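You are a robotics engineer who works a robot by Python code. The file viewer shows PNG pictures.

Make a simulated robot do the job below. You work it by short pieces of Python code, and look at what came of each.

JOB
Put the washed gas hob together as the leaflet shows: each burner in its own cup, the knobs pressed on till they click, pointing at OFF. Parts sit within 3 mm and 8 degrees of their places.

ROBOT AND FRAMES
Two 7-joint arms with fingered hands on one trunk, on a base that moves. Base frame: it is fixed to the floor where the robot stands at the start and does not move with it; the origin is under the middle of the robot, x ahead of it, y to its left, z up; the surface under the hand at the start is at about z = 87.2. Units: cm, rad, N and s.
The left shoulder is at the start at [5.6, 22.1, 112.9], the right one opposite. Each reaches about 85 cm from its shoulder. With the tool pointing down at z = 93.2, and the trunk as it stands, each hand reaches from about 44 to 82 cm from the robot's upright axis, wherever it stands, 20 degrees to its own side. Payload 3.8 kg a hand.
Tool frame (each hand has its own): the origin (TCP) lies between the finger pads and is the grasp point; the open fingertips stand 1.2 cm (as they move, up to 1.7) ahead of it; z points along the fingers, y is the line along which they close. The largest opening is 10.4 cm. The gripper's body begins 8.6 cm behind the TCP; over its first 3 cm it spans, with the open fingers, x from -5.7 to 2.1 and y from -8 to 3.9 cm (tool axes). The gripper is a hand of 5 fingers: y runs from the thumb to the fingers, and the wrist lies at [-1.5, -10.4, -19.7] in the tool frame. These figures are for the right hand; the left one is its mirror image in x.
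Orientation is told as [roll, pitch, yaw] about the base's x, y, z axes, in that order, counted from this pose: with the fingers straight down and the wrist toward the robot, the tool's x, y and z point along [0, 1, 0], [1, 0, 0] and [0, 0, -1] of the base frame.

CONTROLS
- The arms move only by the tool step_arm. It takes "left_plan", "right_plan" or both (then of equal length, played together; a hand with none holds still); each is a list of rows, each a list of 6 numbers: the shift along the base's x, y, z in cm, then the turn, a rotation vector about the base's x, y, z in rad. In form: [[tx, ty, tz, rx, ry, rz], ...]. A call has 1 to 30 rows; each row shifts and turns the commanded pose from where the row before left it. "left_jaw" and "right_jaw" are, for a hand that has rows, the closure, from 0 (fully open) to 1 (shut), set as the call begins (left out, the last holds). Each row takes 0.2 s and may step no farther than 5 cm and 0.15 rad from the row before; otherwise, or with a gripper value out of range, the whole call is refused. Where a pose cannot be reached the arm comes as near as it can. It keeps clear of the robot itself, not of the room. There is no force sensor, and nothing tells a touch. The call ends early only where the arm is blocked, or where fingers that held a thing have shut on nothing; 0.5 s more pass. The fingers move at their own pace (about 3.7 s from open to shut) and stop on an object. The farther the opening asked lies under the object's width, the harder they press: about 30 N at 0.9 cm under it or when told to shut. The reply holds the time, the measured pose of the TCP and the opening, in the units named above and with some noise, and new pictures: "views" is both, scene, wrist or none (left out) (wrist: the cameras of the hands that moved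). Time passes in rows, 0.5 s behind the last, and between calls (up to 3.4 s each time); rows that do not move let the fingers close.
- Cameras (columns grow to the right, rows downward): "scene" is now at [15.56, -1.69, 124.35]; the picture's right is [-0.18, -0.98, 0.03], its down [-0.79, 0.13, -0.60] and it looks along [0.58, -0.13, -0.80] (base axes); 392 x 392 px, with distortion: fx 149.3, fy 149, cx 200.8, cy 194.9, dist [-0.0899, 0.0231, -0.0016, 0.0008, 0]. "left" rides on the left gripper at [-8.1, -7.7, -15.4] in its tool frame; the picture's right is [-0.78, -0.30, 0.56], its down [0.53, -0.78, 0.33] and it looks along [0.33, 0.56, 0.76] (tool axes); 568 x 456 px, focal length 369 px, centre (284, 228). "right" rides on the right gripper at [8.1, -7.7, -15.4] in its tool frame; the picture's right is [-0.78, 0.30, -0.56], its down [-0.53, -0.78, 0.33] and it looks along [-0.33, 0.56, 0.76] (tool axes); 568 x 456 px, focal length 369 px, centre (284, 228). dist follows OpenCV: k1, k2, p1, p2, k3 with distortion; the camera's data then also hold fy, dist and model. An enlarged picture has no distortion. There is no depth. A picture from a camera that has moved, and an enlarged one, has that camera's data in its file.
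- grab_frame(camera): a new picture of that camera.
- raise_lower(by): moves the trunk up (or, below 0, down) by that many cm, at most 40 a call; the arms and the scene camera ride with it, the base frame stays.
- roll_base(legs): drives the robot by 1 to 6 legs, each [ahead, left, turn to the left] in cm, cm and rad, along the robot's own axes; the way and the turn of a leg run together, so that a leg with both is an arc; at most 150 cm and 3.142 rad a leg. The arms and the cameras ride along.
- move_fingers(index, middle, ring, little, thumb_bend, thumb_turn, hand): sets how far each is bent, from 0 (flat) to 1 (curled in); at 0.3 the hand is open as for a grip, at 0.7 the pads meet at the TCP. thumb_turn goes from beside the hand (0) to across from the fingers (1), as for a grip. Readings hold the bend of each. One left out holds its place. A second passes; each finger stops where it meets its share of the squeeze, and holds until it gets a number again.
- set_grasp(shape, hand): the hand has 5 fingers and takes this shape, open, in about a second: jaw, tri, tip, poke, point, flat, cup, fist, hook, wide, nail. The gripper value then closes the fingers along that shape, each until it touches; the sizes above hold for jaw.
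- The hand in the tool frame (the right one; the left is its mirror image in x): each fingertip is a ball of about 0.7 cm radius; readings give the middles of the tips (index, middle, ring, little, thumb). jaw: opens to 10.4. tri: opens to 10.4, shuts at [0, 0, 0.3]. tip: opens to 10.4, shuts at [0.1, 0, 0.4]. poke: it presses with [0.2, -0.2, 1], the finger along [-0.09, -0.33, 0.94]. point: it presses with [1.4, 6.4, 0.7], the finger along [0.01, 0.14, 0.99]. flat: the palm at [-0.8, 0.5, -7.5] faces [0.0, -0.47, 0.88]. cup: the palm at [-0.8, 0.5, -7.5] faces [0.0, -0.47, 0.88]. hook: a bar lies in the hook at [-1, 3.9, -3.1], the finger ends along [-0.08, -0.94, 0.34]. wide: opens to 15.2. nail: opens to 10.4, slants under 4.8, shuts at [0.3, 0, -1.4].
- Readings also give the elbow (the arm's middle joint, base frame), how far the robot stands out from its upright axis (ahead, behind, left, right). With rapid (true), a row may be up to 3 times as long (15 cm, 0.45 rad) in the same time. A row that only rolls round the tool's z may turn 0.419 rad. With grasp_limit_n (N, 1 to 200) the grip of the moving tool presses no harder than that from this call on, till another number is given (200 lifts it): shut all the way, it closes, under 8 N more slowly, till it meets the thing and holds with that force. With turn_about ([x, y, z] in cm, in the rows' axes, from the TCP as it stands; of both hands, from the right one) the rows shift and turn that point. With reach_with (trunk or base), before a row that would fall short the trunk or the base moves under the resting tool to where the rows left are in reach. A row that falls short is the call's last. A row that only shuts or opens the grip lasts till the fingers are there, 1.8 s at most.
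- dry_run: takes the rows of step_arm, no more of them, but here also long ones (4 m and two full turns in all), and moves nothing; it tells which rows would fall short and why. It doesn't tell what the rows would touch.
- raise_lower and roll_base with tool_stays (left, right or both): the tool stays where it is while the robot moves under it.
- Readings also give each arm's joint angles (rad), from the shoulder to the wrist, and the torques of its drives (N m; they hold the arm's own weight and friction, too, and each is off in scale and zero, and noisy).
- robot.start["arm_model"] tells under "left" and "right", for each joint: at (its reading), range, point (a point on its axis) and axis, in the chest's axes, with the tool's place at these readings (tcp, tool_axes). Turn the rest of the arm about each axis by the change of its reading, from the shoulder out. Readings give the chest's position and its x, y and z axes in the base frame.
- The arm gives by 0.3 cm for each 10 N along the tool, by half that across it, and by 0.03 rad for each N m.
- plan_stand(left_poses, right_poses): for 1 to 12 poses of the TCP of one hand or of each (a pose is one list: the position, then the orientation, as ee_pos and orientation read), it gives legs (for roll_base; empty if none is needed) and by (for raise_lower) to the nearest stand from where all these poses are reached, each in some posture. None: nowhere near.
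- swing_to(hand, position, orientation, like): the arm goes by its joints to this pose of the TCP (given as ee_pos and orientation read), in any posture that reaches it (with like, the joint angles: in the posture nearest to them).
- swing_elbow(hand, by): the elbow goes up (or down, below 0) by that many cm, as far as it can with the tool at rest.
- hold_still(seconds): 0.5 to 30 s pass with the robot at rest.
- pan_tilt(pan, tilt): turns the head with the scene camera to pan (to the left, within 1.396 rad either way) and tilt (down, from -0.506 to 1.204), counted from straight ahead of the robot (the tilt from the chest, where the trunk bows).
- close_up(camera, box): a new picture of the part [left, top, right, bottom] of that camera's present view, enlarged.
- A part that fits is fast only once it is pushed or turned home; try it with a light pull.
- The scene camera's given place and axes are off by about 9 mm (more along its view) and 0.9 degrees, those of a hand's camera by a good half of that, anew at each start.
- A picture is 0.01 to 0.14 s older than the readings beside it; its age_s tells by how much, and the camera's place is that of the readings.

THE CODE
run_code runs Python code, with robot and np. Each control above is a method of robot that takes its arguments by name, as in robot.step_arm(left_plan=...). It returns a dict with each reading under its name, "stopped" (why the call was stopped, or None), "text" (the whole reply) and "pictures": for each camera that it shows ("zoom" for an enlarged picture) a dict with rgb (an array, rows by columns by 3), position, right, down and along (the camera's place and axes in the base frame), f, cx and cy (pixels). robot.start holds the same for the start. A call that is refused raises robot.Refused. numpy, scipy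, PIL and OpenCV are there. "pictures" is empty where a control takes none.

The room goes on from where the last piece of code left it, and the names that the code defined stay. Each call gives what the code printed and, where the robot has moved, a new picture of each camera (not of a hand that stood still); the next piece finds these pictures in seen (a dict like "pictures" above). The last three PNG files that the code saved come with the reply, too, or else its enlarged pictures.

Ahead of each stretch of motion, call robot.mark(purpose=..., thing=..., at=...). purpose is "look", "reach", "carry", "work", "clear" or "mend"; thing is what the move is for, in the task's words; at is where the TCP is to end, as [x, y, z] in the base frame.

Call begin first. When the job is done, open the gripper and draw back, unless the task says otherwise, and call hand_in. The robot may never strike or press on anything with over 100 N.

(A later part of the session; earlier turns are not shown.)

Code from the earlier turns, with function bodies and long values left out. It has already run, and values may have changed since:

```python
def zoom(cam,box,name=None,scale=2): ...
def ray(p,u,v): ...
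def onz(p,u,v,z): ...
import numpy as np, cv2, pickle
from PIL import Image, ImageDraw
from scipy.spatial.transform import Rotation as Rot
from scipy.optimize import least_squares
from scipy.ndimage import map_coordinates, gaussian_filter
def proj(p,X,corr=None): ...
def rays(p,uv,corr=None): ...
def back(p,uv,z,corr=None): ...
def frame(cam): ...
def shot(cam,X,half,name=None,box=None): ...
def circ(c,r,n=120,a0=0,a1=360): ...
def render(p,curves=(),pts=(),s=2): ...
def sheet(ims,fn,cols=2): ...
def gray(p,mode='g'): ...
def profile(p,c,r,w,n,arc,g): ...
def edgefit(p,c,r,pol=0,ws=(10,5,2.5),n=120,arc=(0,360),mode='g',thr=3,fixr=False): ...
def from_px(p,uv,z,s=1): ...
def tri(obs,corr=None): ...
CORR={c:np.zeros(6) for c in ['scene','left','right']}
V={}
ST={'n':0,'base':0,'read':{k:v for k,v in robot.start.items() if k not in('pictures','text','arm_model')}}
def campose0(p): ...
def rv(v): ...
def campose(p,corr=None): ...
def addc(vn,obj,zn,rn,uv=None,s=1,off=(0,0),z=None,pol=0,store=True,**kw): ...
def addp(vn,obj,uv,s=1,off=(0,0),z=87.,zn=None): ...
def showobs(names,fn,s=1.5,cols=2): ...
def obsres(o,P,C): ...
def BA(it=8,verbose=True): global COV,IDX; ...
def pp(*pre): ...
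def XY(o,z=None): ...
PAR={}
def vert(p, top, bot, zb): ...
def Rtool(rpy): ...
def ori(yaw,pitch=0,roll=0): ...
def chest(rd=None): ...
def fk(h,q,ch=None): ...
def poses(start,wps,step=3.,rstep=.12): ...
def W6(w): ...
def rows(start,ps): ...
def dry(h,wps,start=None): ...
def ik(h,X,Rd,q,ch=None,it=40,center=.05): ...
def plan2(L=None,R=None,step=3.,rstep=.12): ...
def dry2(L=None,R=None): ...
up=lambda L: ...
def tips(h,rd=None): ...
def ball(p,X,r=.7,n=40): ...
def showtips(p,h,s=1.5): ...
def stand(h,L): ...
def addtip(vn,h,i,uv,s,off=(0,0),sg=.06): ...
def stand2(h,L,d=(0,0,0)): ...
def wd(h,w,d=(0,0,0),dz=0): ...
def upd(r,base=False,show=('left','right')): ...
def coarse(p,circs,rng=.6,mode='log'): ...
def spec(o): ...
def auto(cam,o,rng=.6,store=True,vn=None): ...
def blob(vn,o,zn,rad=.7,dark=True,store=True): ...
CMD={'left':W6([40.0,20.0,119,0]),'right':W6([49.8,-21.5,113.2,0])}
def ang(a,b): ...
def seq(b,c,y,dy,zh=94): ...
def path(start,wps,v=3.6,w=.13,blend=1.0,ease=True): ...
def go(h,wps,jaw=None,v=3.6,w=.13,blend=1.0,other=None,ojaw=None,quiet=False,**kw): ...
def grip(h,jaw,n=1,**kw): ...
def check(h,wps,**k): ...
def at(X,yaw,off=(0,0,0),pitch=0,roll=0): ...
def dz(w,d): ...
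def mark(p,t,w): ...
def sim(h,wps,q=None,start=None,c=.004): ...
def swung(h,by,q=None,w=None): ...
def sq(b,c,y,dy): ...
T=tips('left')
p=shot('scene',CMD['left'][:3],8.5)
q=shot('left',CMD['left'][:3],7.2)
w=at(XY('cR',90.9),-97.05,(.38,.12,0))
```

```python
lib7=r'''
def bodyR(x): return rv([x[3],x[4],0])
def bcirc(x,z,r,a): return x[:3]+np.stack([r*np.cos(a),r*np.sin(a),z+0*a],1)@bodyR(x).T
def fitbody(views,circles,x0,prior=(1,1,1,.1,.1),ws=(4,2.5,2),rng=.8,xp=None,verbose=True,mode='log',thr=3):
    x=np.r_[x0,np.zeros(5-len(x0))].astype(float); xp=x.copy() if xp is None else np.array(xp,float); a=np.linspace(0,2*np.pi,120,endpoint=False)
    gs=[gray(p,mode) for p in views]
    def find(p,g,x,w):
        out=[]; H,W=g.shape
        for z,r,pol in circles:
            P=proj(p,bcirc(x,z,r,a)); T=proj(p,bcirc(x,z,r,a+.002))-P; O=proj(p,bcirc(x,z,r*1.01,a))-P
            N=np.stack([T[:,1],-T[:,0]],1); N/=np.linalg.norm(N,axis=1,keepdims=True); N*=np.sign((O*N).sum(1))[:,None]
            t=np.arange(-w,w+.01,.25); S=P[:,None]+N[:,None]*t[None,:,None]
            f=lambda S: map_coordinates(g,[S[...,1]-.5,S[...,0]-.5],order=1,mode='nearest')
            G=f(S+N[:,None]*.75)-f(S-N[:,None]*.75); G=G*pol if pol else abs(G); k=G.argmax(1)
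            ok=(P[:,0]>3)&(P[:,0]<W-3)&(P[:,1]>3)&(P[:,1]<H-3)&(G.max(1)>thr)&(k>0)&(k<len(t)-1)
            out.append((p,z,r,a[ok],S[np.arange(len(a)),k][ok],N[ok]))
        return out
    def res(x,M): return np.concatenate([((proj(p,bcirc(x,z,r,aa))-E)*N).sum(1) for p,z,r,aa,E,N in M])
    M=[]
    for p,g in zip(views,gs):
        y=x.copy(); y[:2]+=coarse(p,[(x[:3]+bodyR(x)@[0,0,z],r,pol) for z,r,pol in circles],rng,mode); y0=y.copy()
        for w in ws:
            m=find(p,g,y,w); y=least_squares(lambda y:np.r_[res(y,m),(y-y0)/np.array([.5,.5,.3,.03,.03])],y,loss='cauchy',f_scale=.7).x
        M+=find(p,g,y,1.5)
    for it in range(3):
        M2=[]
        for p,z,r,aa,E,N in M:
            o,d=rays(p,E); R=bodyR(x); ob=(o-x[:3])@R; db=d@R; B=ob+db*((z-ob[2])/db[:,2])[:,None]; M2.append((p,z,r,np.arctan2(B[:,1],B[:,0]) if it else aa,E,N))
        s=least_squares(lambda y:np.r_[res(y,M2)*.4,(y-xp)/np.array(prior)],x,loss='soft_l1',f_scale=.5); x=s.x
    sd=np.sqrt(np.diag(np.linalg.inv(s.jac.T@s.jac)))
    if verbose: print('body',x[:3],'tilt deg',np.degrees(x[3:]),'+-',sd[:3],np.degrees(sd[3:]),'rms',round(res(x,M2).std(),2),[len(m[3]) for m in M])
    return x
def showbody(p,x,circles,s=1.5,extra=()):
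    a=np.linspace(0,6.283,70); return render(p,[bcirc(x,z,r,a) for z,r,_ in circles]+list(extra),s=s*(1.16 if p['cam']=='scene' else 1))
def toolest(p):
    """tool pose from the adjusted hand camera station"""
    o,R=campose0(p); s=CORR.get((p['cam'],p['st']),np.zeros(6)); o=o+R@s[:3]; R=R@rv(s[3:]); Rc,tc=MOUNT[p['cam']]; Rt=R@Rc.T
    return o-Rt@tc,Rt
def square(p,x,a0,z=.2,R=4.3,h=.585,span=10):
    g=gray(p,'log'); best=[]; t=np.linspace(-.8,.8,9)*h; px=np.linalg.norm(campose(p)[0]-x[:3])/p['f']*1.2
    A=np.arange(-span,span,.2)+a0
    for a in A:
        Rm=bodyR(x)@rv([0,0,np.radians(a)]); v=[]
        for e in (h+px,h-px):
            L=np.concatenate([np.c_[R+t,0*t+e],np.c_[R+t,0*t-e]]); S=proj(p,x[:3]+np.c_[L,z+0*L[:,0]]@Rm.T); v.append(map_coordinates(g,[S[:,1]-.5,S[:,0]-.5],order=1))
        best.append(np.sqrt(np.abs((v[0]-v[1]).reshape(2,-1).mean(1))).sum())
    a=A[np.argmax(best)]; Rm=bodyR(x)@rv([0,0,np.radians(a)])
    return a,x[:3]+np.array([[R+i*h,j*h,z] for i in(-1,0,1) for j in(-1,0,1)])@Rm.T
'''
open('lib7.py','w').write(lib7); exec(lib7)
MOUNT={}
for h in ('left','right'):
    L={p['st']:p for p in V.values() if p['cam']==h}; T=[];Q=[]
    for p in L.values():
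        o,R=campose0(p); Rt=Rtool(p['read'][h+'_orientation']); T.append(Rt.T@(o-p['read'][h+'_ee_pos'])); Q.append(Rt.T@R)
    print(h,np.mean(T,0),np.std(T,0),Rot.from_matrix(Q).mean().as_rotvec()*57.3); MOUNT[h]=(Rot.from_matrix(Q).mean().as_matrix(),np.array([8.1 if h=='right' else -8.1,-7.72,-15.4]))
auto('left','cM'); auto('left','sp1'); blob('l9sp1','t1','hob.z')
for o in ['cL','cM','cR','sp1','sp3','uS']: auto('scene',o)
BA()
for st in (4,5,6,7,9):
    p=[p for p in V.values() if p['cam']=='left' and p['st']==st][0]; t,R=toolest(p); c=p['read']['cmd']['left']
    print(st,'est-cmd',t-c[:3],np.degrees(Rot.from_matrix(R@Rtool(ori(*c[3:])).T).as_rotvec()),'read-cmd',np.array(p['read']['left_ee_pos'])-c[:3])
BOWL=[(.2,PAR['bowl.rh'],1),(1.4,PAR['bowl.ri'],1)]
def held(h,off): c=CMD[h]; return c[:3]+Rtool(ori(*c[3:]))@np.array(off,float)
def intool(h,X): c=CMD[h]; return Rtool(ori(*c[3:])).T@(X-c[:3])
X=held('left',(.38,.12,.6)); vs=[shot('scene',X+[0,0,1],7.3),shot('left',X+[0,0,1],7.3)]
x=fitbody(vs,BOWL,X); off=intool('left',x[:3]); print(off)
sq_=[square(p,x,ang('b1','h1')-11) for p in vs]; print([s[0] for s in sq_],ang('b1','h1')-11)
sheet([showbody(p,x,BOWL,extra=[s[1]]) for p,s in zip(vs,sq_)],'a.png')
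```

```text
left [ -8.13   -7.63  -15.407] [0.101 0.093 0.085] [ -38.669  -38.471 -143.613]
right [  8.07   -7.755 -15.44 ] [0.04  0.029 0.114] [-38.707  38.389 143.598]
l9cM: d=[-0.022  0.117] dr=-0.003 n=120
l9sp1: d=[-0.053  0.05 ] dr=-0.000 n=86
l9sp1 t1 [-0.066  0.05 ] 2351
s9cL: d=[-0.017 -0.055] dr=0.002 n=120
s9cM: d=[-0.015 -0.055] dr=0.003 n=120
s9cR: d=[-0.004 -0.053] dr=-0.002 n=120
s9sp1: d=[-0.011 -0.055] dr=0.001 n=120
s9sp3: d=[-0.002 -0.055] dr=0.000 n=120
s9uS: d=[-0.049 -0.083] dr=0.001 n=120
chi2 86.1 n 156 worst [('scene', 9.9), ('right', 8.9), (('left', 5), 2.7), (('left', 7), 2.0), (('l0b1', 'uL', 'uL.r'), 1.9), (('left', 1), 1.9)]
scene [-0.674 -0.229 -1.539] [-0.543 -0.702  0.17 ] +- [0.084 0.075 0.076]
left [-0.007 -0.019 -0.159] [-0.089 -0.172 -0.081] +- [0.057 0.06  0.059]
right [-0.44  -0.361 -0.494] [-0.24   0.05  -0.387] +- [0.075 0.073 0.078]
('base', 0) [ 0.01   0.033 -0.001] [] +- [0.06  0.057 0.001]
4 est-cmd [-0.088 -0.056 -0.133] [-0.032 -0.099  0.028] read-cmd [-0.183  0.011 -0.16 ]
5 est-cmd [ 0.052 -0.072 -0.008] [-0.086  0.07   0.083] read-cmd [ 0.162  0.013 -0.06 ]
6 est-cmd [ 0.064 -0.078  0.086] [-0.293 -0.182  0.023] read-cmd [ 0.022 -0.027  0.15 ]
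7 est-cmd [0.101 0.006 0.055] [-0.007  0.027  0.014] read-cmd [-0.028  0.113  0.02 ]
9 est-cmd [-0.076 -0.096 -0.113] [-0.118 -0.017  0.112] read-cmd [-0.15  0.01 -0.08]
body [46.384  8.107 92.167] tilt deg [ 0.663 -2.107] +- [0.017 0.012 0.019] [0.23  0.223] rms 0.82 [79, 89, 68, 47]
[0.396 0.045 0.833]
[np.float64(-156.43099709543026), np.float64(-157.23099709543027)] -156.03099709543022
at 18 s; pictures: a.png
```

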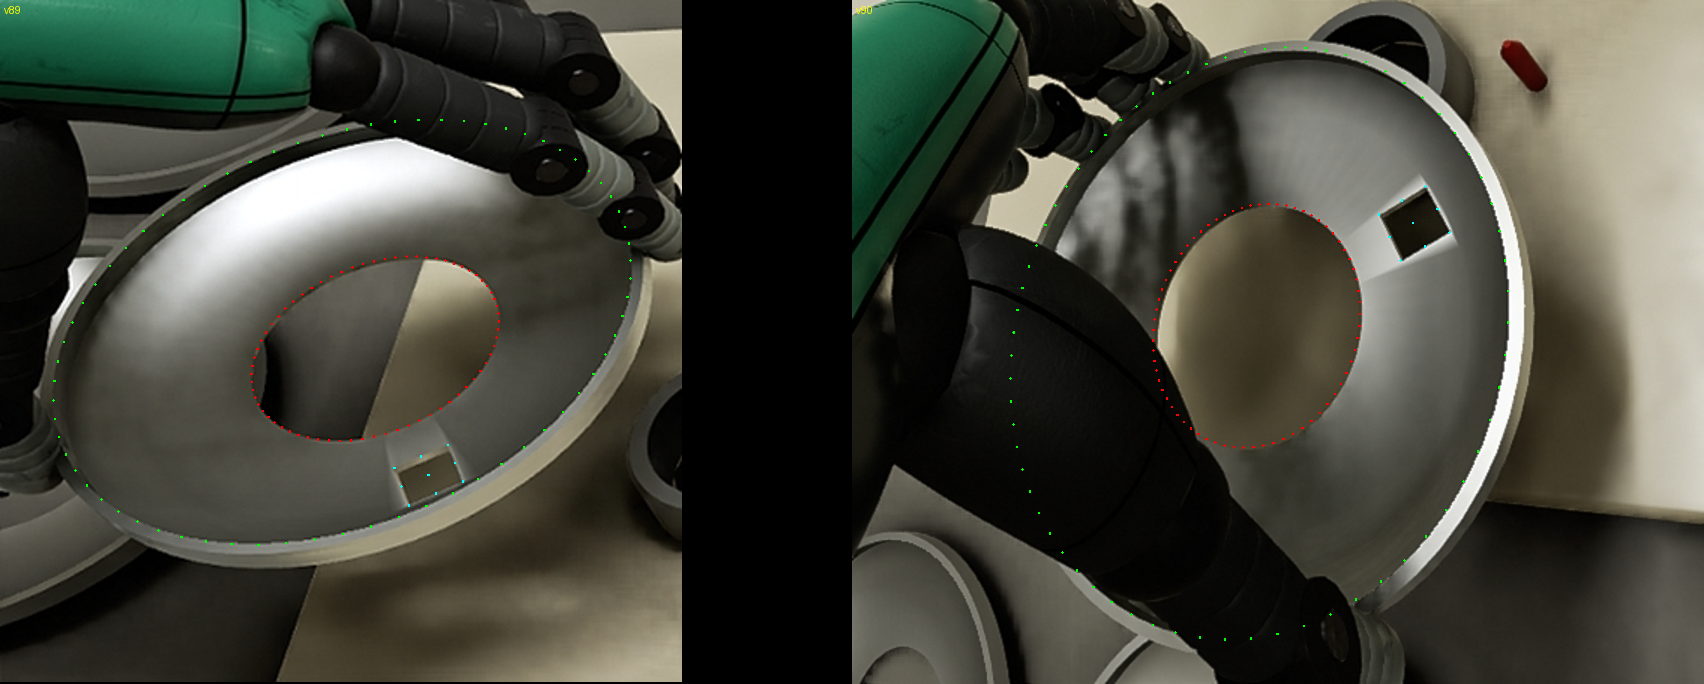

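```python
B0=[(.2,PAR['bowl.rh'],0),(1.4,PAR['bowl.ri'],1)]
for p in vs: y=fitbody([p],B0,x,rng=.1,xp=np.r_[X,0,0])
y=fitbody(vs,B0,y,rng=.1,xp=np.r_[X,0,0],ws=(2,1.5))
y6=fitbody([V['l6b1']],B0,XY('b1',86.),rng=.3)
y7=fitbody([V['v79']],B0,XY('b1',91.),rng=.3)
def warp(p,q):
    s=q['f']/p['f']; M=np.array([[s,0,q['cx']-.5-s*(p['cx']-.5)],[0,s,q['cy']-.5-s*(p['cy']-.5)]]); return cv2.warpAffine(p['rgb'],M,q['rgb'].shape[1::-1])
a=warp(V['l6b1'],vs[1]).mean(2); b=vs[1]['rgb'].mean(2)
Image.fromarray(np.dstack([a,b,b]).astype(np.uint8)).resize((1136,912),Image.BICUBIC).save('b.png')
showbody(vs[1],y,B0,s=2).save('a.png')
```

```text
body [46.404  8.127 92.133] tilt deg [ 1.147 -1.7  ] +- [0.102 0.076 0.112] [0.287 0.295] rms 0.37 [95, 87]
body [46.391  8.133 92.043] tilt deg [ 0.927 -1.523] +- [0.025 0.014 0.036] [0.368 0.366] rms 0.37 [106, 73]
body [46.401  8.132 92.054] tilt deg [ 0.455 -1.328] +- [0.015 0.008 0.018] [0.275 0.208] rms 0.75 [107, 48, 104, 72]
body [35.029 21.913 85.935] tilt deg [-0.265 -0.011] +- [0.024 0.01  0.033] [0.355 0.31 ] rms 0.26 [110, 70]
body [35.139 22.013 90.838] tilt deg [ 1.403 -1.609] +- [0.025 0.01  0.035] [0.387 0.356] rms 0.44 [108, 74]
at 18 s; pictures: b.png, a.png
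```

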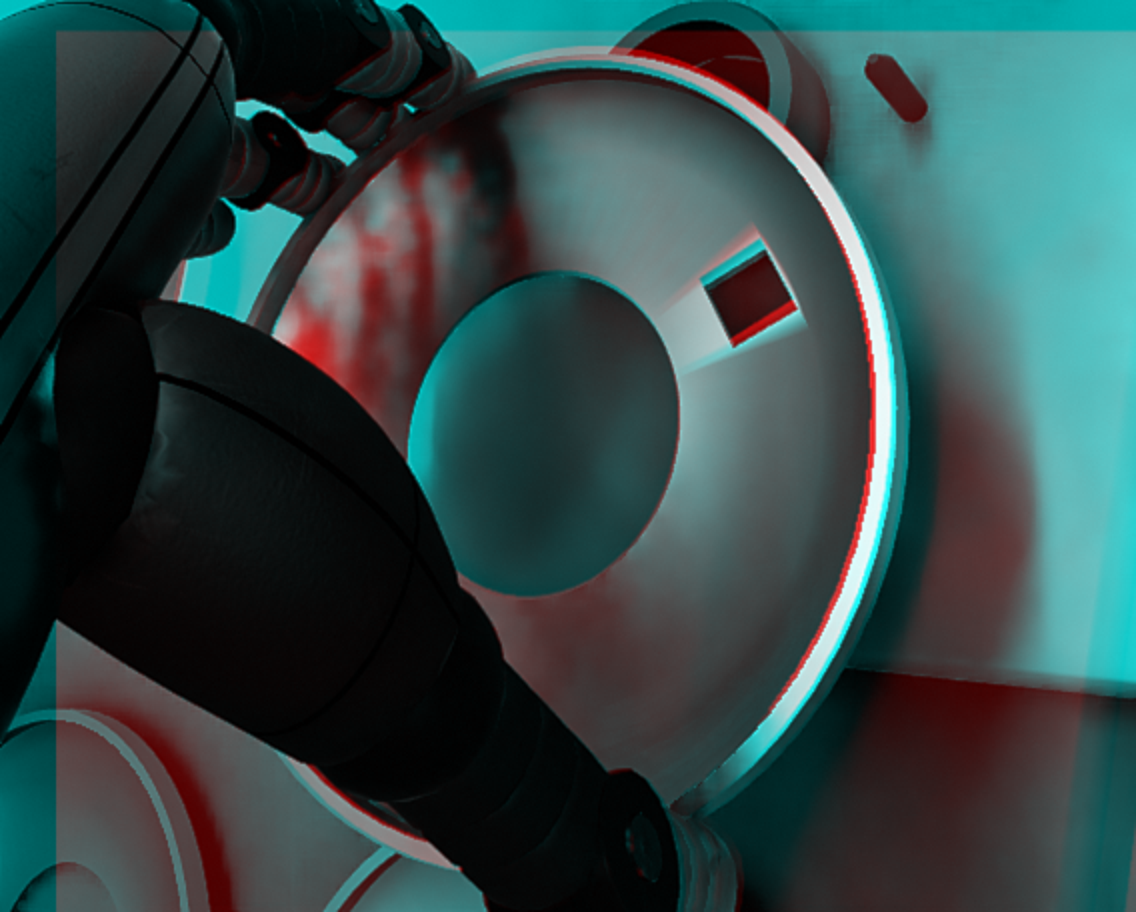

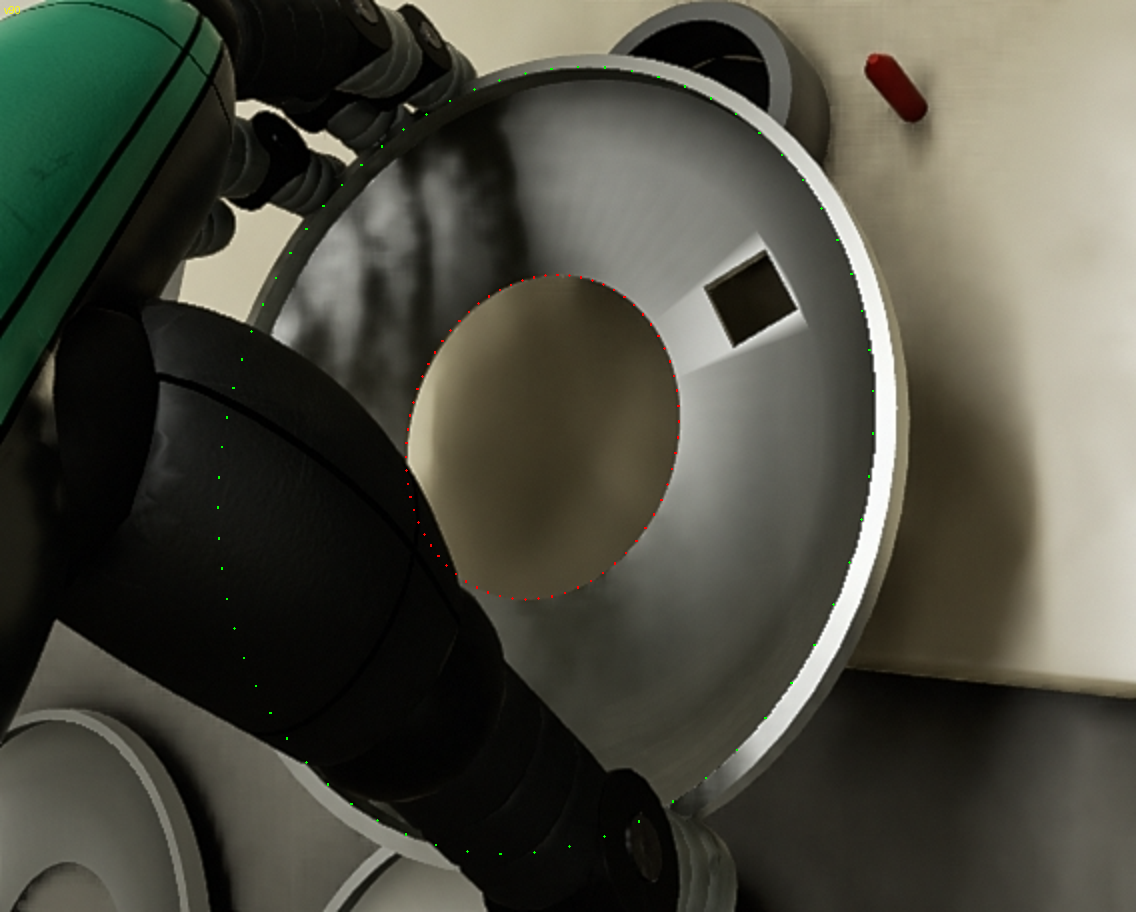

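```python
BOWL=B0
w=at(XY('cR',90.0),-96.1,(.5,-.02,.84))
if check('left',[dz(w,1.6),w]): go('left',[dz(w,1.6),w],v=[3.6,1.5])
def lookbowl(h,off,cup,extra=()):
    X=held(h,off); vs=[shot('scene',X+[0,0,1],7.3),shot(h,X+[0,0,1],7.3)]
    for cam,o in extra: auto(cam,o)
    return X,vs
X,vs=lookbowl('left',(.5,-.02,.84),'cR',[('scene','cL'),('scene','sp3'),('scene','sp1')])
sheet([render(p) for p in vs],'a.png')
```

```text
every row is in reach
st 10 t 20.9 stopped: None
left [41.49, -33.01, 91.02] [ -0.11   0.17 -95.91] gap 12.09 q [1.386, 0.021, -1.26, 1.471, 1.393, -1.211, -0.34] elbow [34.45, 7.75, 104.03] 
  tips [[-0.63, 6.92, -0.27], [1.17, 6.78, -0.01], [2.8, 6.41, -0.16], [4.34, 5.85, -2.19], [-0.03, -6.87, -0.26]] bend [0.25, 0.25, 0.27, 0.29, 0.02, 0.97] tau [15.57, -3.05, 7.41, 1.93, 0.05, 0.73, 0.11]
  left cmd [ 41.681 -32.839  90.84  -96.1     0.      0.   ] err [-0.191 -0.171  0.18 ] rows 15
NOTE ["left joints allow a turn about the tool's z of: [1.047, -2.094]"]
s10cL: d=[-0.028 -0.044] dr=0.004 n=120
s10sp3: d=[-0.007 -0.031] dr=0.001 n=120
s10sp1: d=[-0.014 -0.037] dr=0.001 n=120
at 21 s; pictures: scene, left
```

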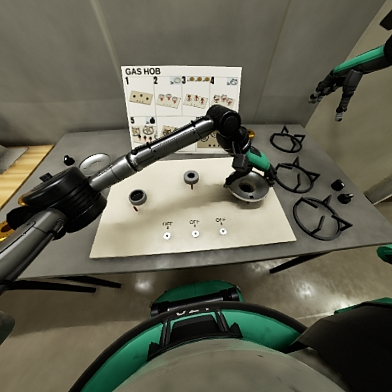

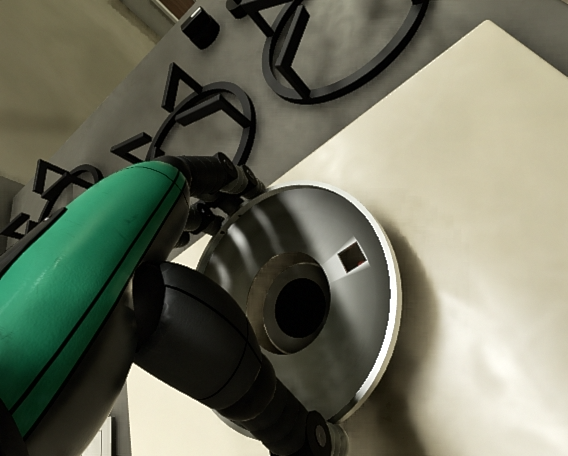

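```python
auto('left','cR',vn=vs[1]['name']); BA(verbose=False)
for p in vs: y=fitbody([p],BOWL,X,rng=.5)
x=fitbody(vs,BOWL,y,rng=.1,ws=(2,1.5)); print(x[:2]-XY('cR'),toolest(vs[1])[0]-CMD['left'][:3])
sq_=[square(p,x,175) for p in vs]; print([s[0] for s in sq_])
sheet([showbody(p,x,BOWL,extra=[s[1],circ(XY('cR',PAR['cup.z']),PAR['cR.r'],40),XY('pR',PAR['pin.z'])]) for p,s in zip(vs,sq_)],'a.png')
```

```text
v92: d=[-0.062  0.011] dr=-0.001 n=120
body [ 42.162 -33.007  90.135] tilt deg [0.582 1.218] +- [0.077 0.062 0.102] [0.295 0.332] rms 0.29 [113, 73]
body [ 42.158 -33.007  90.114] tilt deg [0.433 1.395] +- [0.018 0.021 0.037] [0.334 0.374] rms 0.41 [99, 68]
body [ 42.156 -33.001  90.135] tilt deg [0.526 1.297] +- [0.014 0.014 0.023] [0.219 0.203] rms 0.37 [113, 73, 98, 69]
[-0.011 -0.134] [ 0.037 -0.104  0.081]
[np.float64(175.59999999999997), np.float64(175.59999999999997)]
at 21 s; pictures: a.png
```

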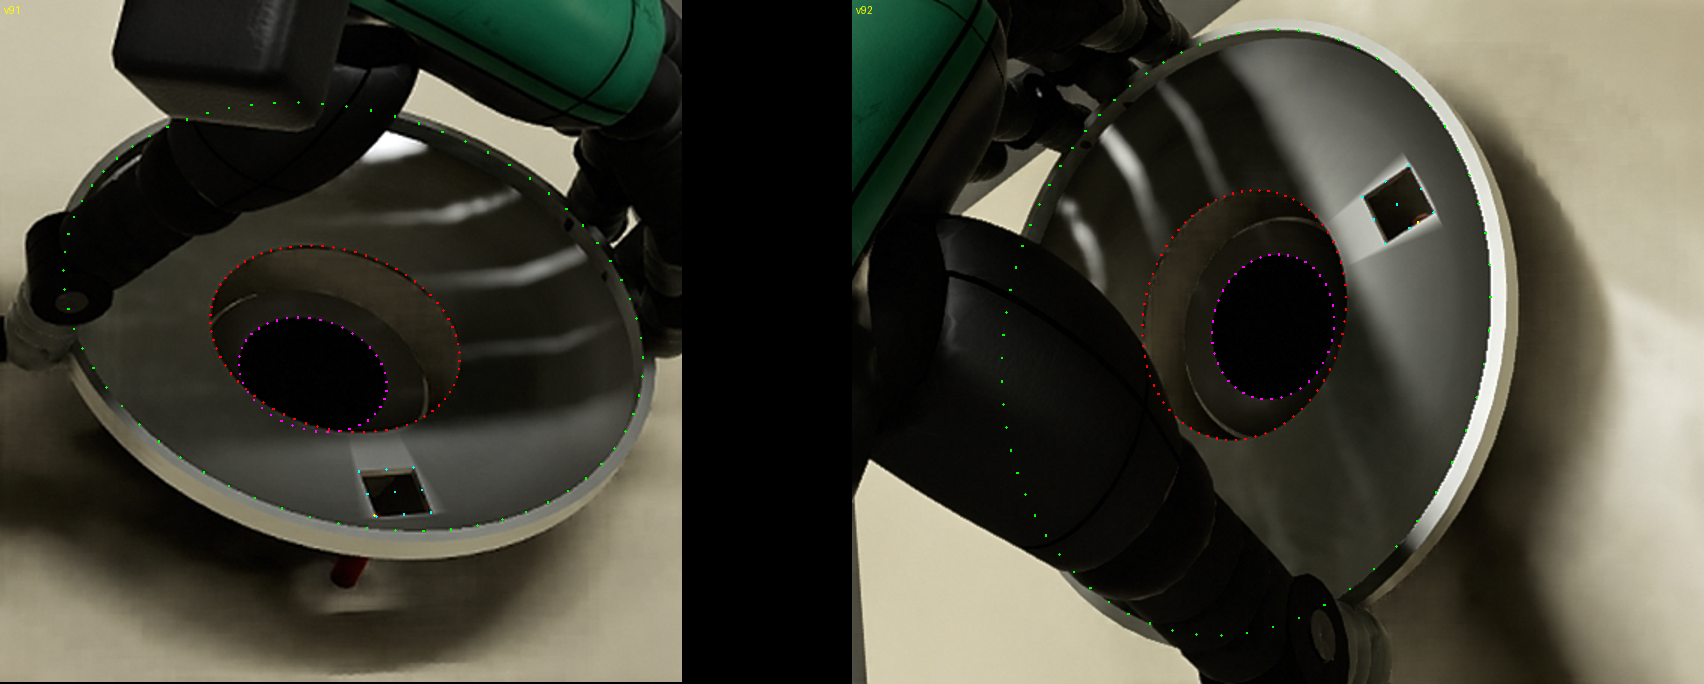

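```python
def moved(h,X,Xn,dyaw=0):
    c=CMD[h]; return at(Xn,c[3]+dyaw,intool(h,X),c[4],c[5])
w=moved('left',x[:3],XY('cR',87.25)+[0,-.02,0],-.6)
go('left',[dz(w,2.4),w],v=[.5,.8],blend=.6)
X,vs=lookbowl('left',(.5,.1,.72),'cR',[('scene','sp3')])
for p in vs: auto(p['cam'],'cR',vn=p['name'])
BA(verbose=False)
def fitbowl(vs,X,cup,a0=175):
    y=fitbody(vs[-1:],BOWL,X,rng=.5,verbose=False)
    x=fitbody(vs,BOWL,y,rng=.1,ws=(2,1.5)); 
    if cup: print('off cup',x[:2]-XY(cup))
    if vs[-1]['cam']!='scene': print('tool est-cmd',toolest(vs[-1])[0]-CMD[vs[-1]['cam']][:3])
    sq_=[square(p,x,a0) for p in vs]; print('hole dir',[round(s[0],1) for s in sq_])
    sheet([showbody(p,x,BOWL,extra=[s[1]]) for p,s in zip(vs,sq_)],'a.png'); return x,sq_[-1][0]
x,a=fitbowl(vs,X,'cR')
```

```text
st 11 t 22.3 stopped: None
left [41.62, -32.61, 88.05] [ -0.11   0.17 -96.37] gap 12.05 q [1.335, 0.033, -1.286, 1.464, 1.368, -1.173, -0.377] elbow [33.88, 8.07, 102.09] 
  tips [[-0.6, 6.89, -0.29], [1.17, 6.78, -0.01], [2.69, 6.34, -0.11], [4.34, 5.85, -2.19], [0.1, -6.9, -0.29]] bend [0.25, 0.25, 0.27, 0.29, 0.02, 0.98] tau [14.58, -3.13, 7.03, 2.39, 0.01, 0.53, 0.09]
  left cmd [ 41.693 -32.72   87.955 -96.7     0.      0.   ] err [-0.073  0.11   0.095] rows 6
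NOTE ["left joints allow a turn about the tool's z of: [1.047, -2.269]"]
s11sp3: d=[ 0.002 -0.023] dr=0.001 n=120
v96: d=[-0.022 -0.028] dr=0.007 n=120
v97: d=[-0.028 -0.113] dr=0.017 n=101
body [ 42.181 -32.734  87.22 ] tilt deg [ 0.287 -0.084] +- [0.015 0.015 0.025] [0.241 0.221] rms 0.44 [78, 74, 84, 76]
off cup [0.032 0.138]
tool est-cmd [-0.028  0.02   0.086]
hole dir [np.float64(174.8), np.float64(174.8)]
at 22 s; pictures: scene, left, a.png
```

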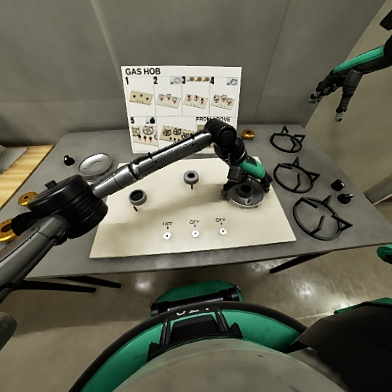

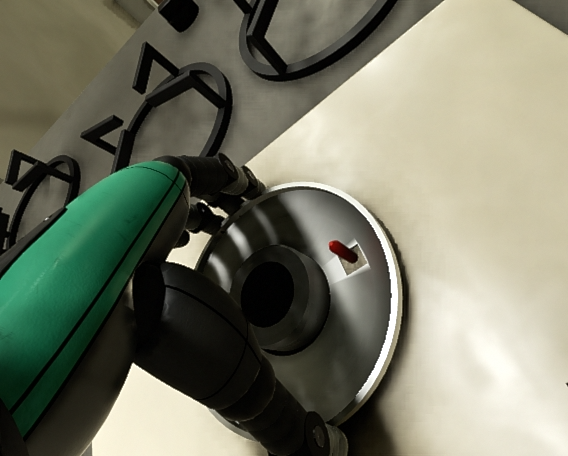

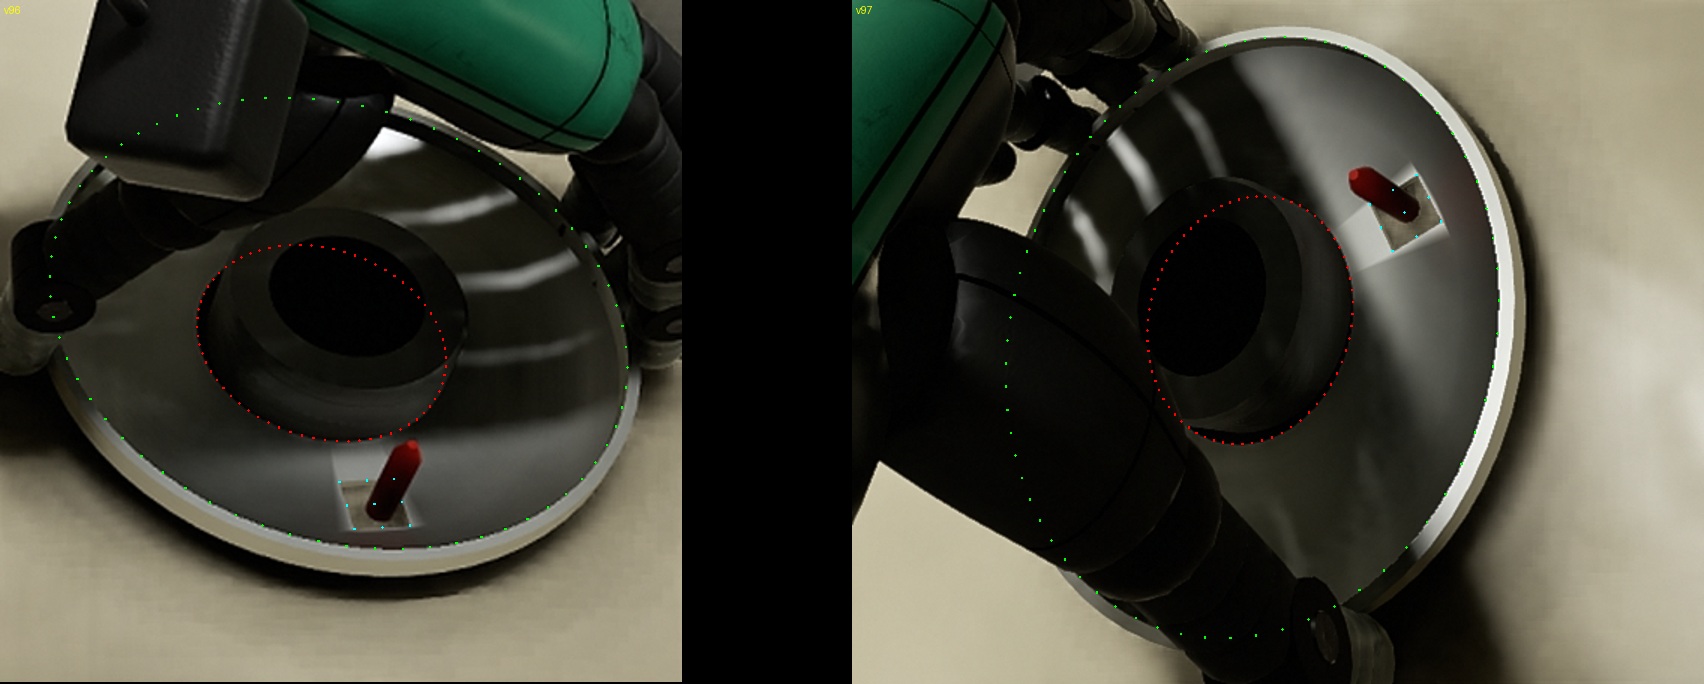

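```python
go('left',[CMD['left']+[-.02,-.1,0,0,0,0]],blend=.1,quiet=True)
mark('clear','first drip bowl',dz(CMD['left'],6))
grip('left',.05,1)
w3=at(XY('b3',86.7),-55,(.45,0,0))
T=w3[:3]+np.array([[-.6,7.9,-1.1],[1.1,8,-1.1],[2.8,8,-1.4],[4.5,7.6,-3.5],[0,-8.1,-1.2]])@Rtool(ori(-55)).T; print(T, np.linalg.norm(T[:,:2]-XY('b2'),axis=1))
print(back(V['r0b3'],np.array([385,785])/2,87.2))
auto('scene','sp3'); BA(verbose=False)
x,a=fitbowl([shot('scene',XY('cR',88),7.3)],XY('cR',87.2),'cR')
```

```text
st 12 t 22.6 stopped: None
  left cmd [ 41.673 -32.82   87.955 -96.7     0.      0.   ] err [-0.053  0.22   0.085] rows 1
NOTE ["left joints allow a turn about the tool's z of: [1.047, -2.269]"]
st 13 t 24.0 stopped: None
left [41.63, -32.62, 88.01] [ -0.11   0.23 -96.49] gap 14.52 q [1.335, 0.033, -1.286, 1.463, 1.368, -1.173, -0.379] elbow [34.07, 8.3, 102.51] 
  tips [[-0.63, 7.87, -1.09], [1.09, 7.86, -0.96], [2.85, 8.02, -1.31], [4.56, 7.52, -3.41], [0.0, -8.01, -1.17]] bend [0.17, 0.18, 0.16, 0.04, 0.0, 1.0] tau [15.59, -3.91, 7.16, 2.13, 0.08, 0.62, 0.07]
  err [-0.043  0.2    0.055]
[[68.559 12.274 87.8  ]
 [70.009 13.167 87.8  ]
 [71.402 14.142 88.1  ]
 [72.565 15.445 90.2  ]
 [59.874 25.724 87.9  ]] [20.437 21.438 22.444 23.232 11.152]
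[63.306  9.798 87.2  ]
s13sp3: d=[ 0.006 -0.023] dr=0.001 n=120
body [ 42.163 -32.747  87.235] tilt deg [0.041 0.04 ] +- [0.078 0.062 0.112] [0.345 0.375] rms 0.39 [82, 77]
off cup [0.014 0.124]
hole dir [np.float64(174.4)]
at 24 s; pictures: scene, left, a.png
```

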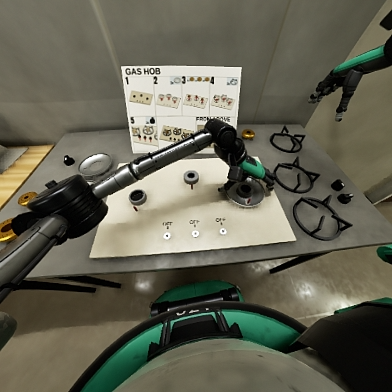

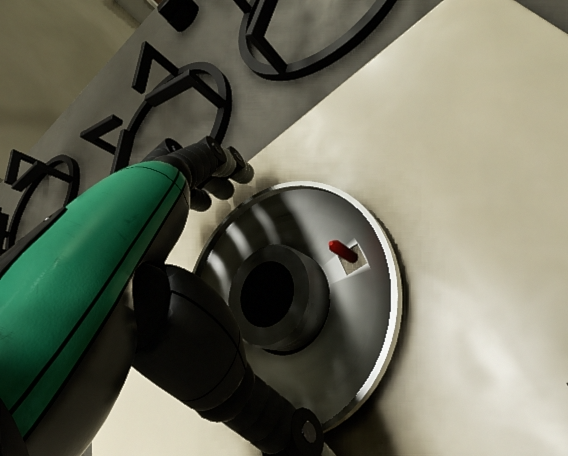

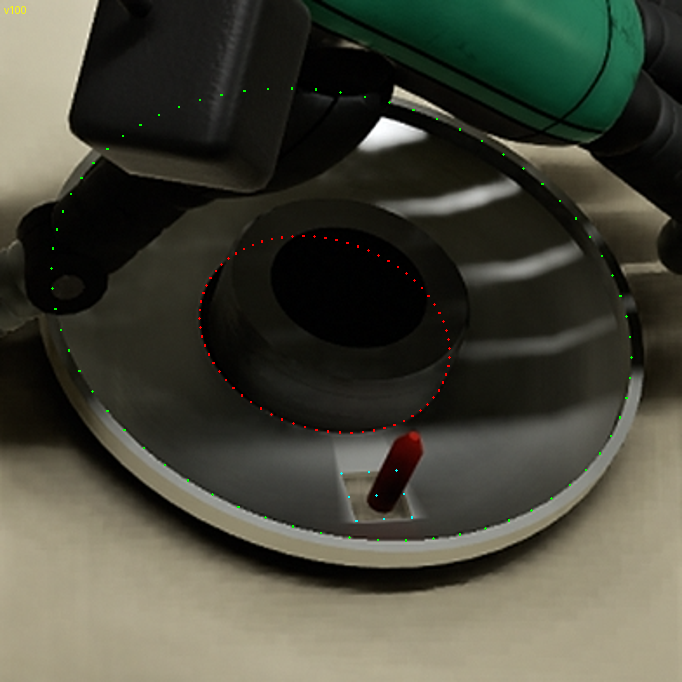

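```python
PAR['BR.x'],PAR['BR.y']=x[:2]
w3=at(XY('b3',86.65),-55,(.45,0,0))
mark('reach','far drip bowl',w3)
wp=[dz(CMD['left'],2.5),dz(CMD['left'],6),[56,12,94,-62],dz(w3,5),dz(w3,2.2)]
if check('left',wp+[w3]): go('left',wp,v=[1.5,2.5,3.8,3.5,1.6])
auto('left','b3'); blob(f"l{ST['n']}b3",'h3','hole.z',1.0,store=False); auto('scene','b2'); BA(verbose=False); print(toolest(V[f"l{ST['n']}b3"])[0]-CMD['left'][:3])
showobs([f"l{ST['n']}b3"],'a.png')
```

```text
every row is in reach
st 14 t 29.0 stopped: None
left [64.39, 18.97, 88.81] [  0.29   0.11 -55.35] gap 14.48 q [1.299, 0.824, -0.92, 1.073, 1.644, -1.271, -0.881] elbow [26.72, 29.77, 105.33] 
  tips [[-0.63, 7.87, -1.09], [1.09, 7.86, -0.96], [2.85, 8.02, -1.31], [4.6, 7.51, -3.58], [0.0, -8.01, -1.17]] bend [0.17, 0.18, 0.16, 0.03, 0.0, 1.0] tau [17.04, 3.05, 6.42, 2.17, 0.4, 0.43, 0.06]
  left cmd [ 64.52   19.089  88.85  -55.      0.      0.   ] err [-0.13  -0.119 -0.04 ] rows 23
NOTE ["left joints allow a turn about the tool's z of: [0.524, -2.967]"]
l14b3: d=[ 0.085 -0.131] dr=0.007 n=120 d=[ 0.095 -0.126] dr=0.020 n=80
l14b3 h3 [ 0.08  -0.114] 1433
s14b2: d=[-0.024 -0.023] dr=0.007 n=120 d=[-0.024 -0.024] dr=0.007 n=120
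[-0.006 -0.047  0.004]
at 29 s; pictures: scene, left, a.png
```

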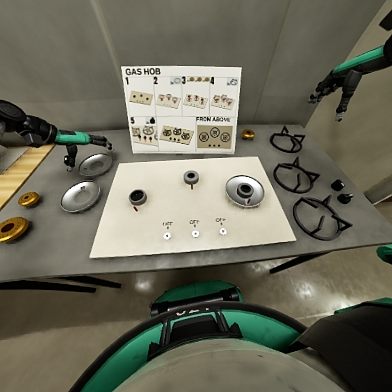

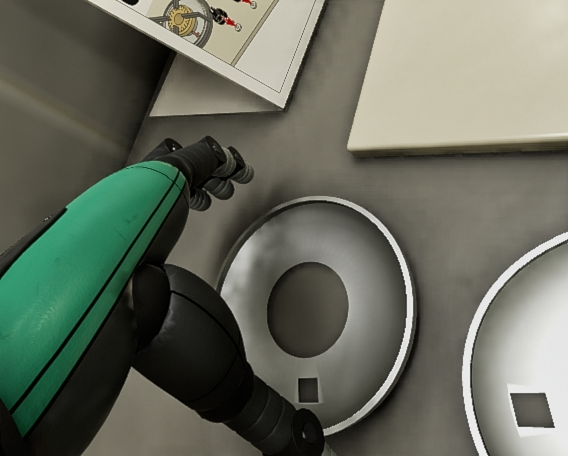

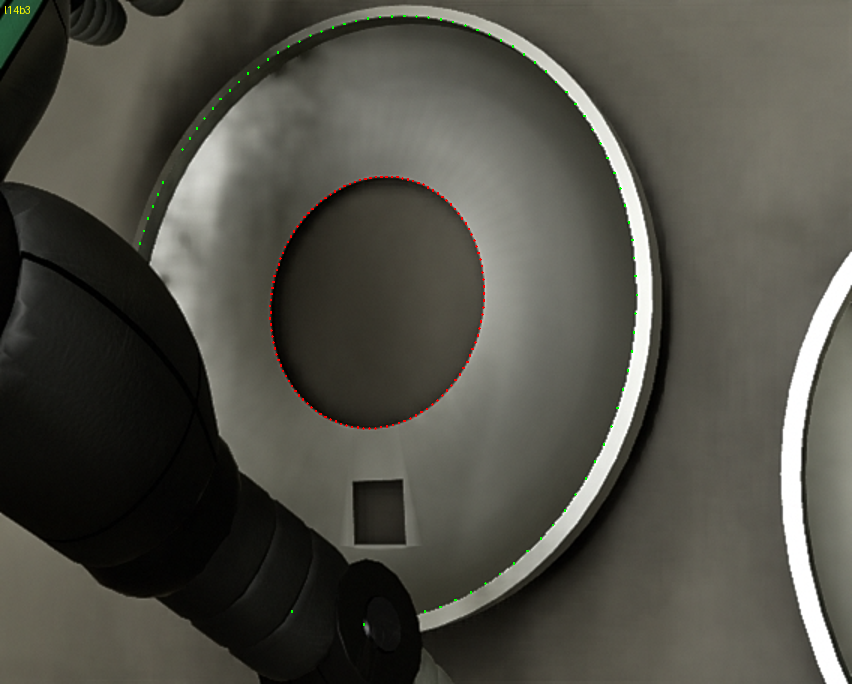

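```python
go('left',[at(XY('b3',86.65),-55,(.45,0,0))],v=1.2,blend=.6,quiet=True)
grip('left',.25,1,grasp_limit_n=14); print(tips('left'))
assert 11.6<ST['read']['left_finger_gap']<13
mark('carry','second drip bowl to the middle cup',at(XY('cM',87.95),15,(.45,0,0)))
go('left',[dz(CMD['left'],1),dz(CMD['left'],5)],v=[.8,2])
auto('scene','b2'); auto('left','b2'); BA(verbose=False)
X,vs=lookbowl('left',(.5,0,.8),None); x,a=fitbowl(vs,X,None,105); t,R=toolest(vs[1]); print(R.T@(x[:3]-t))
```

```text
st 15 t 30.3 stopped: None
  left cmd [ 64.526  19.082  86.65  -55.      0.      0.   ] err [ 0.004 -0.122  0.   ] rows 4
NOTE ["left joints allow a turn about the tool's z of: [0.524, -2.967]"]
st 16 t 31.6 stopped: None
left [64.6, 19.12, 86.77] [  0.29   0.   -55.35] gap 11.81 q [1.265, 0.808, -0.918, 1.049, 1.641, -1.239, -0.913] elbow [26.9, 29.61, 104.82] 
  tips [[-0.66, 6.73, -0.08], [1.11, 6.66, -0.02], [2.8, 6.27, -0.08], [4.3, 5.63, -1.95], [-0.1, -7.11, -0.43]] bend [0.26, 0.26, 0.28, 0.31, 0.0, 0.97] tau [14.81, 3.03, 5.27, 1.82, 0.21, 0.25, 0.04]
  err [0.074 0.038 0.12 ]
[[67.883 13.208 86.847]
 [69.3   14.272 86.796]
 [70.468 15.554 86.864]
 [71.33  16.928 88.741]
 [60.473 24.911 87.199]]
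st 17 t 33.3 stopped: None
left [64.51, 18.99, 91.59] [  0.29   0.11 -55.35] gap 11.73 q [1.337, 0.822, -0.895, 1.082, 1.628, -1.325, -0.852] elbow [27.32, 29.82, 106.29] 
  tips [[-0.68, 6.53, -0.07], [1.09, 6.59, 0.09], [2.65, 6.2, -0.14], [4.32, 5.75, -1.9], [0.06, -7.15, -0.38]] bend [0.26, 0.26, 0.28, 0.3, 0.0, 0.97] tau [17.87, 2.29, 6.59, 1.9, 0.48, 0.4, 0.1]
  left cmd [ 64.526  19.082  91.65  -55.      0.      0.   ] err [-0.016 -0.092 -0.06 ] rows 6
NOTE ["left joints allow a turn about the tool's z of: [0.524, -2.967]"]
s17b2: d=[-0.018 -0.022] dr=0.007 n=120 d=[-0.021 -0.026] dr=0.009 n=120
numpy/_core/_methods.py:222: RuntimeWarning: Degrees of freedom <= 0 for slice
  ret = _var(a, axis=axis, dtype=dtype, out=out, ddof=ddof,
numpy/_core/_methods.py:180: RuntimeWarning: invalid value encountered in divide
  arrmean = um.true_divide(arrmean, div, out=arrmean,
numpy/_core/_methods.py:214: RuntimeWarning: invalid value encountered in scalar divide
  ret = ret.dtype.type(ret / rcount)
l17b2: d=[-0.056 -0.131] dr=0.000 n=0 BAD d=[ 0.001 -0.147] dr=-0.051 n=30 BAD
body [64.753 19.426 90.81 ] tilt deg [ 2.271 -1.309] +- [0.016 0.009 0.019] [0.22 0.21] rms 0.7 [51, 45, 108, 70]
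tool est-cmd [-0.024 -0.188 -0.119]
hole dir [np.float64(103.0), np.float64(105.2)]
[ 0.506 -0.295  0.722]
at 33 s; pictures: scene, left, a.png
```

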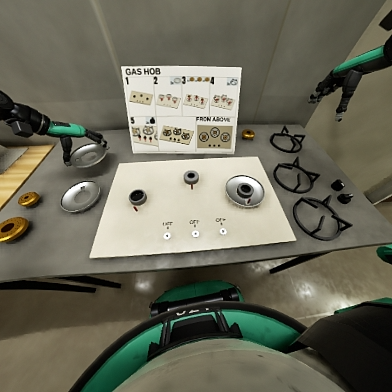

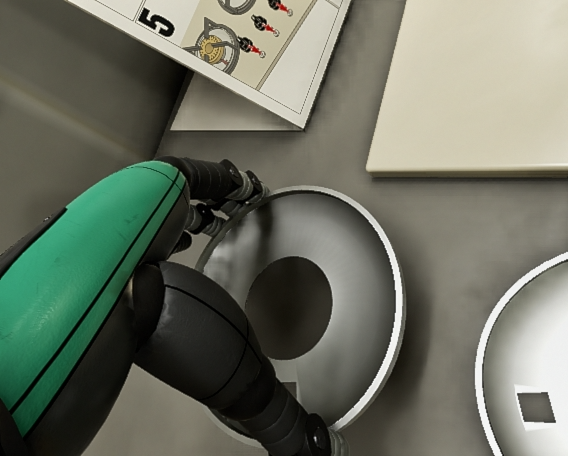

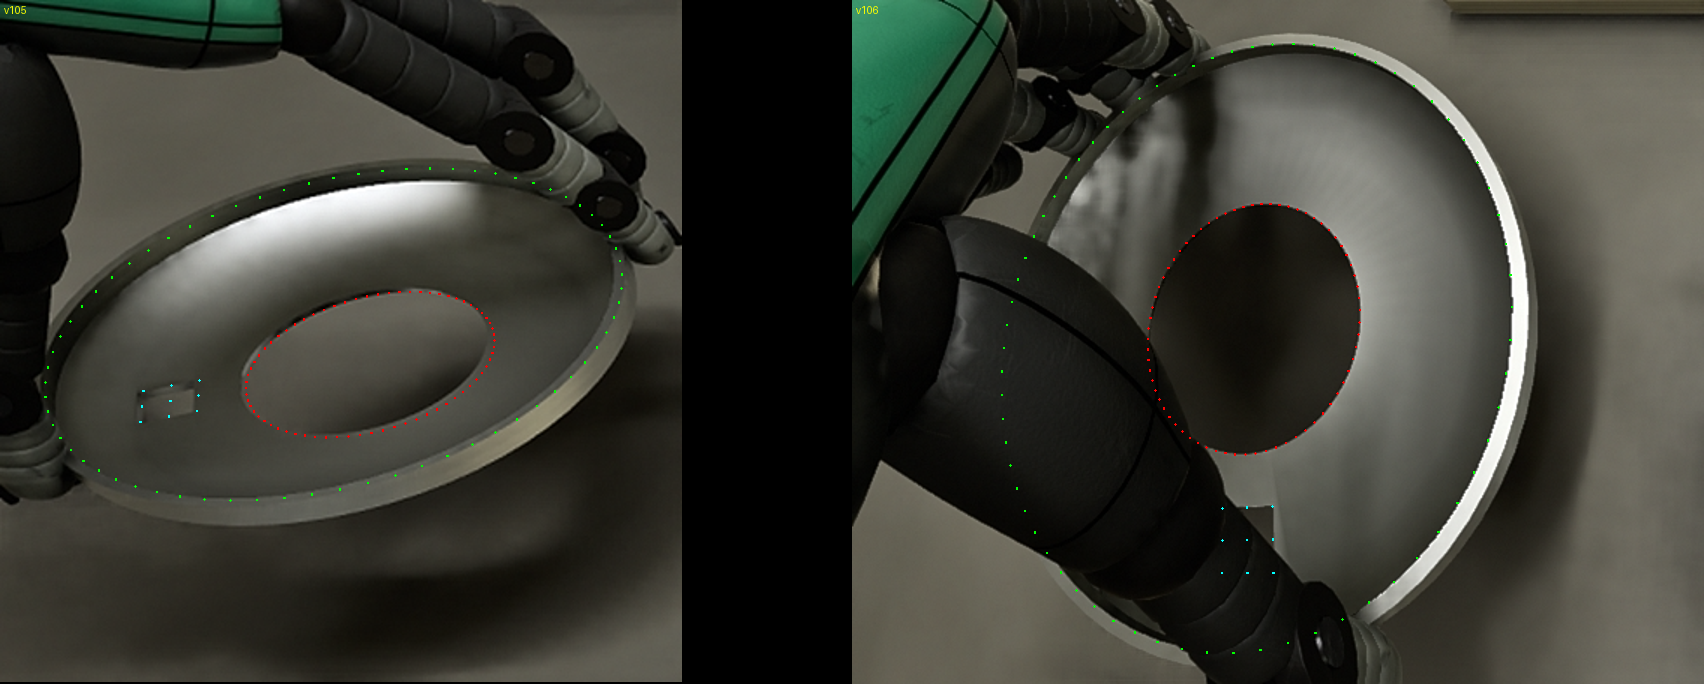

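```python
off=(.5,-.3,.72)
w=at(XY('cM',90.1),14.8,off)
wp=[[58,11,93.5,-42],dz(w,1.8),w]
if check('left',wp+[dz(w,-3)]): go('left',wp,v=[3.4,3.4,1.5])
X,vs=lookbowl('left',off,'cM',[('scene','cR'),('scene','sp3'),('scene','sp1')])
auto('left','cM',vn=vs[1]['name']); BA(verbose=False)
x,a=fitbowl(vs,X,'cM')
```

```text
every row is in reach
st 18 t 36.8 stopped: None
left [50.95, -16.86, 90.88] [-0.06 -0.06 14.67] gap 11.77 q [1.41, 0.22, -1.332, 1.758, 0.623, -1.834, 1.562] elbow [34.53, 13.67, 104.53] 
  tips [[-0.68, 6.53, -0.07], [1.03, 6.61, -0.03], [2.74, 6.11, 0.03], [4.32, 5.75, -1.9], [0.06, -7.15, -0.38]] bend [0.26, 0.26, 0.29, 0.3, 0.0, 0.97] tau [15.58, -1.49, 6.95, 1.02, -1.06, -0.08, 0.04]
  left cmd [ 51.045 -16.963  90.82   14.8     0.      0.   ] err [-0.095  0.103  0.06 ] rows 15
NOTE ["left joints allow a turn about the tool's z of: [3.316, -1.92]"]
s18cR: d=[ 0.007 -0.008] dr=-0.002 n=120
s18sp3: d=[ 0.006 -0.01 ] dr=0.000 n=120
s18sp1: d=[-0.001 -0.014] dr=0.001 n=120
v108: d=[-0.292 -0.081] dr=-0.012 n=120
body [ 50.827 -16.618  90.075] tilt deg [0.97  0.772] +- [0.01  0.009 0.015] [0.204 0.169] rms 0.42 [89, 80, 108, 76]
off cup [ 0.232 -0.05 ]
tool est-cmd [ 0.138 -0.044  0.084]
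hole dir [np.float64(175.0), np.float64(174.6)]
at 37 s; pictures: scene, left, a.png
```

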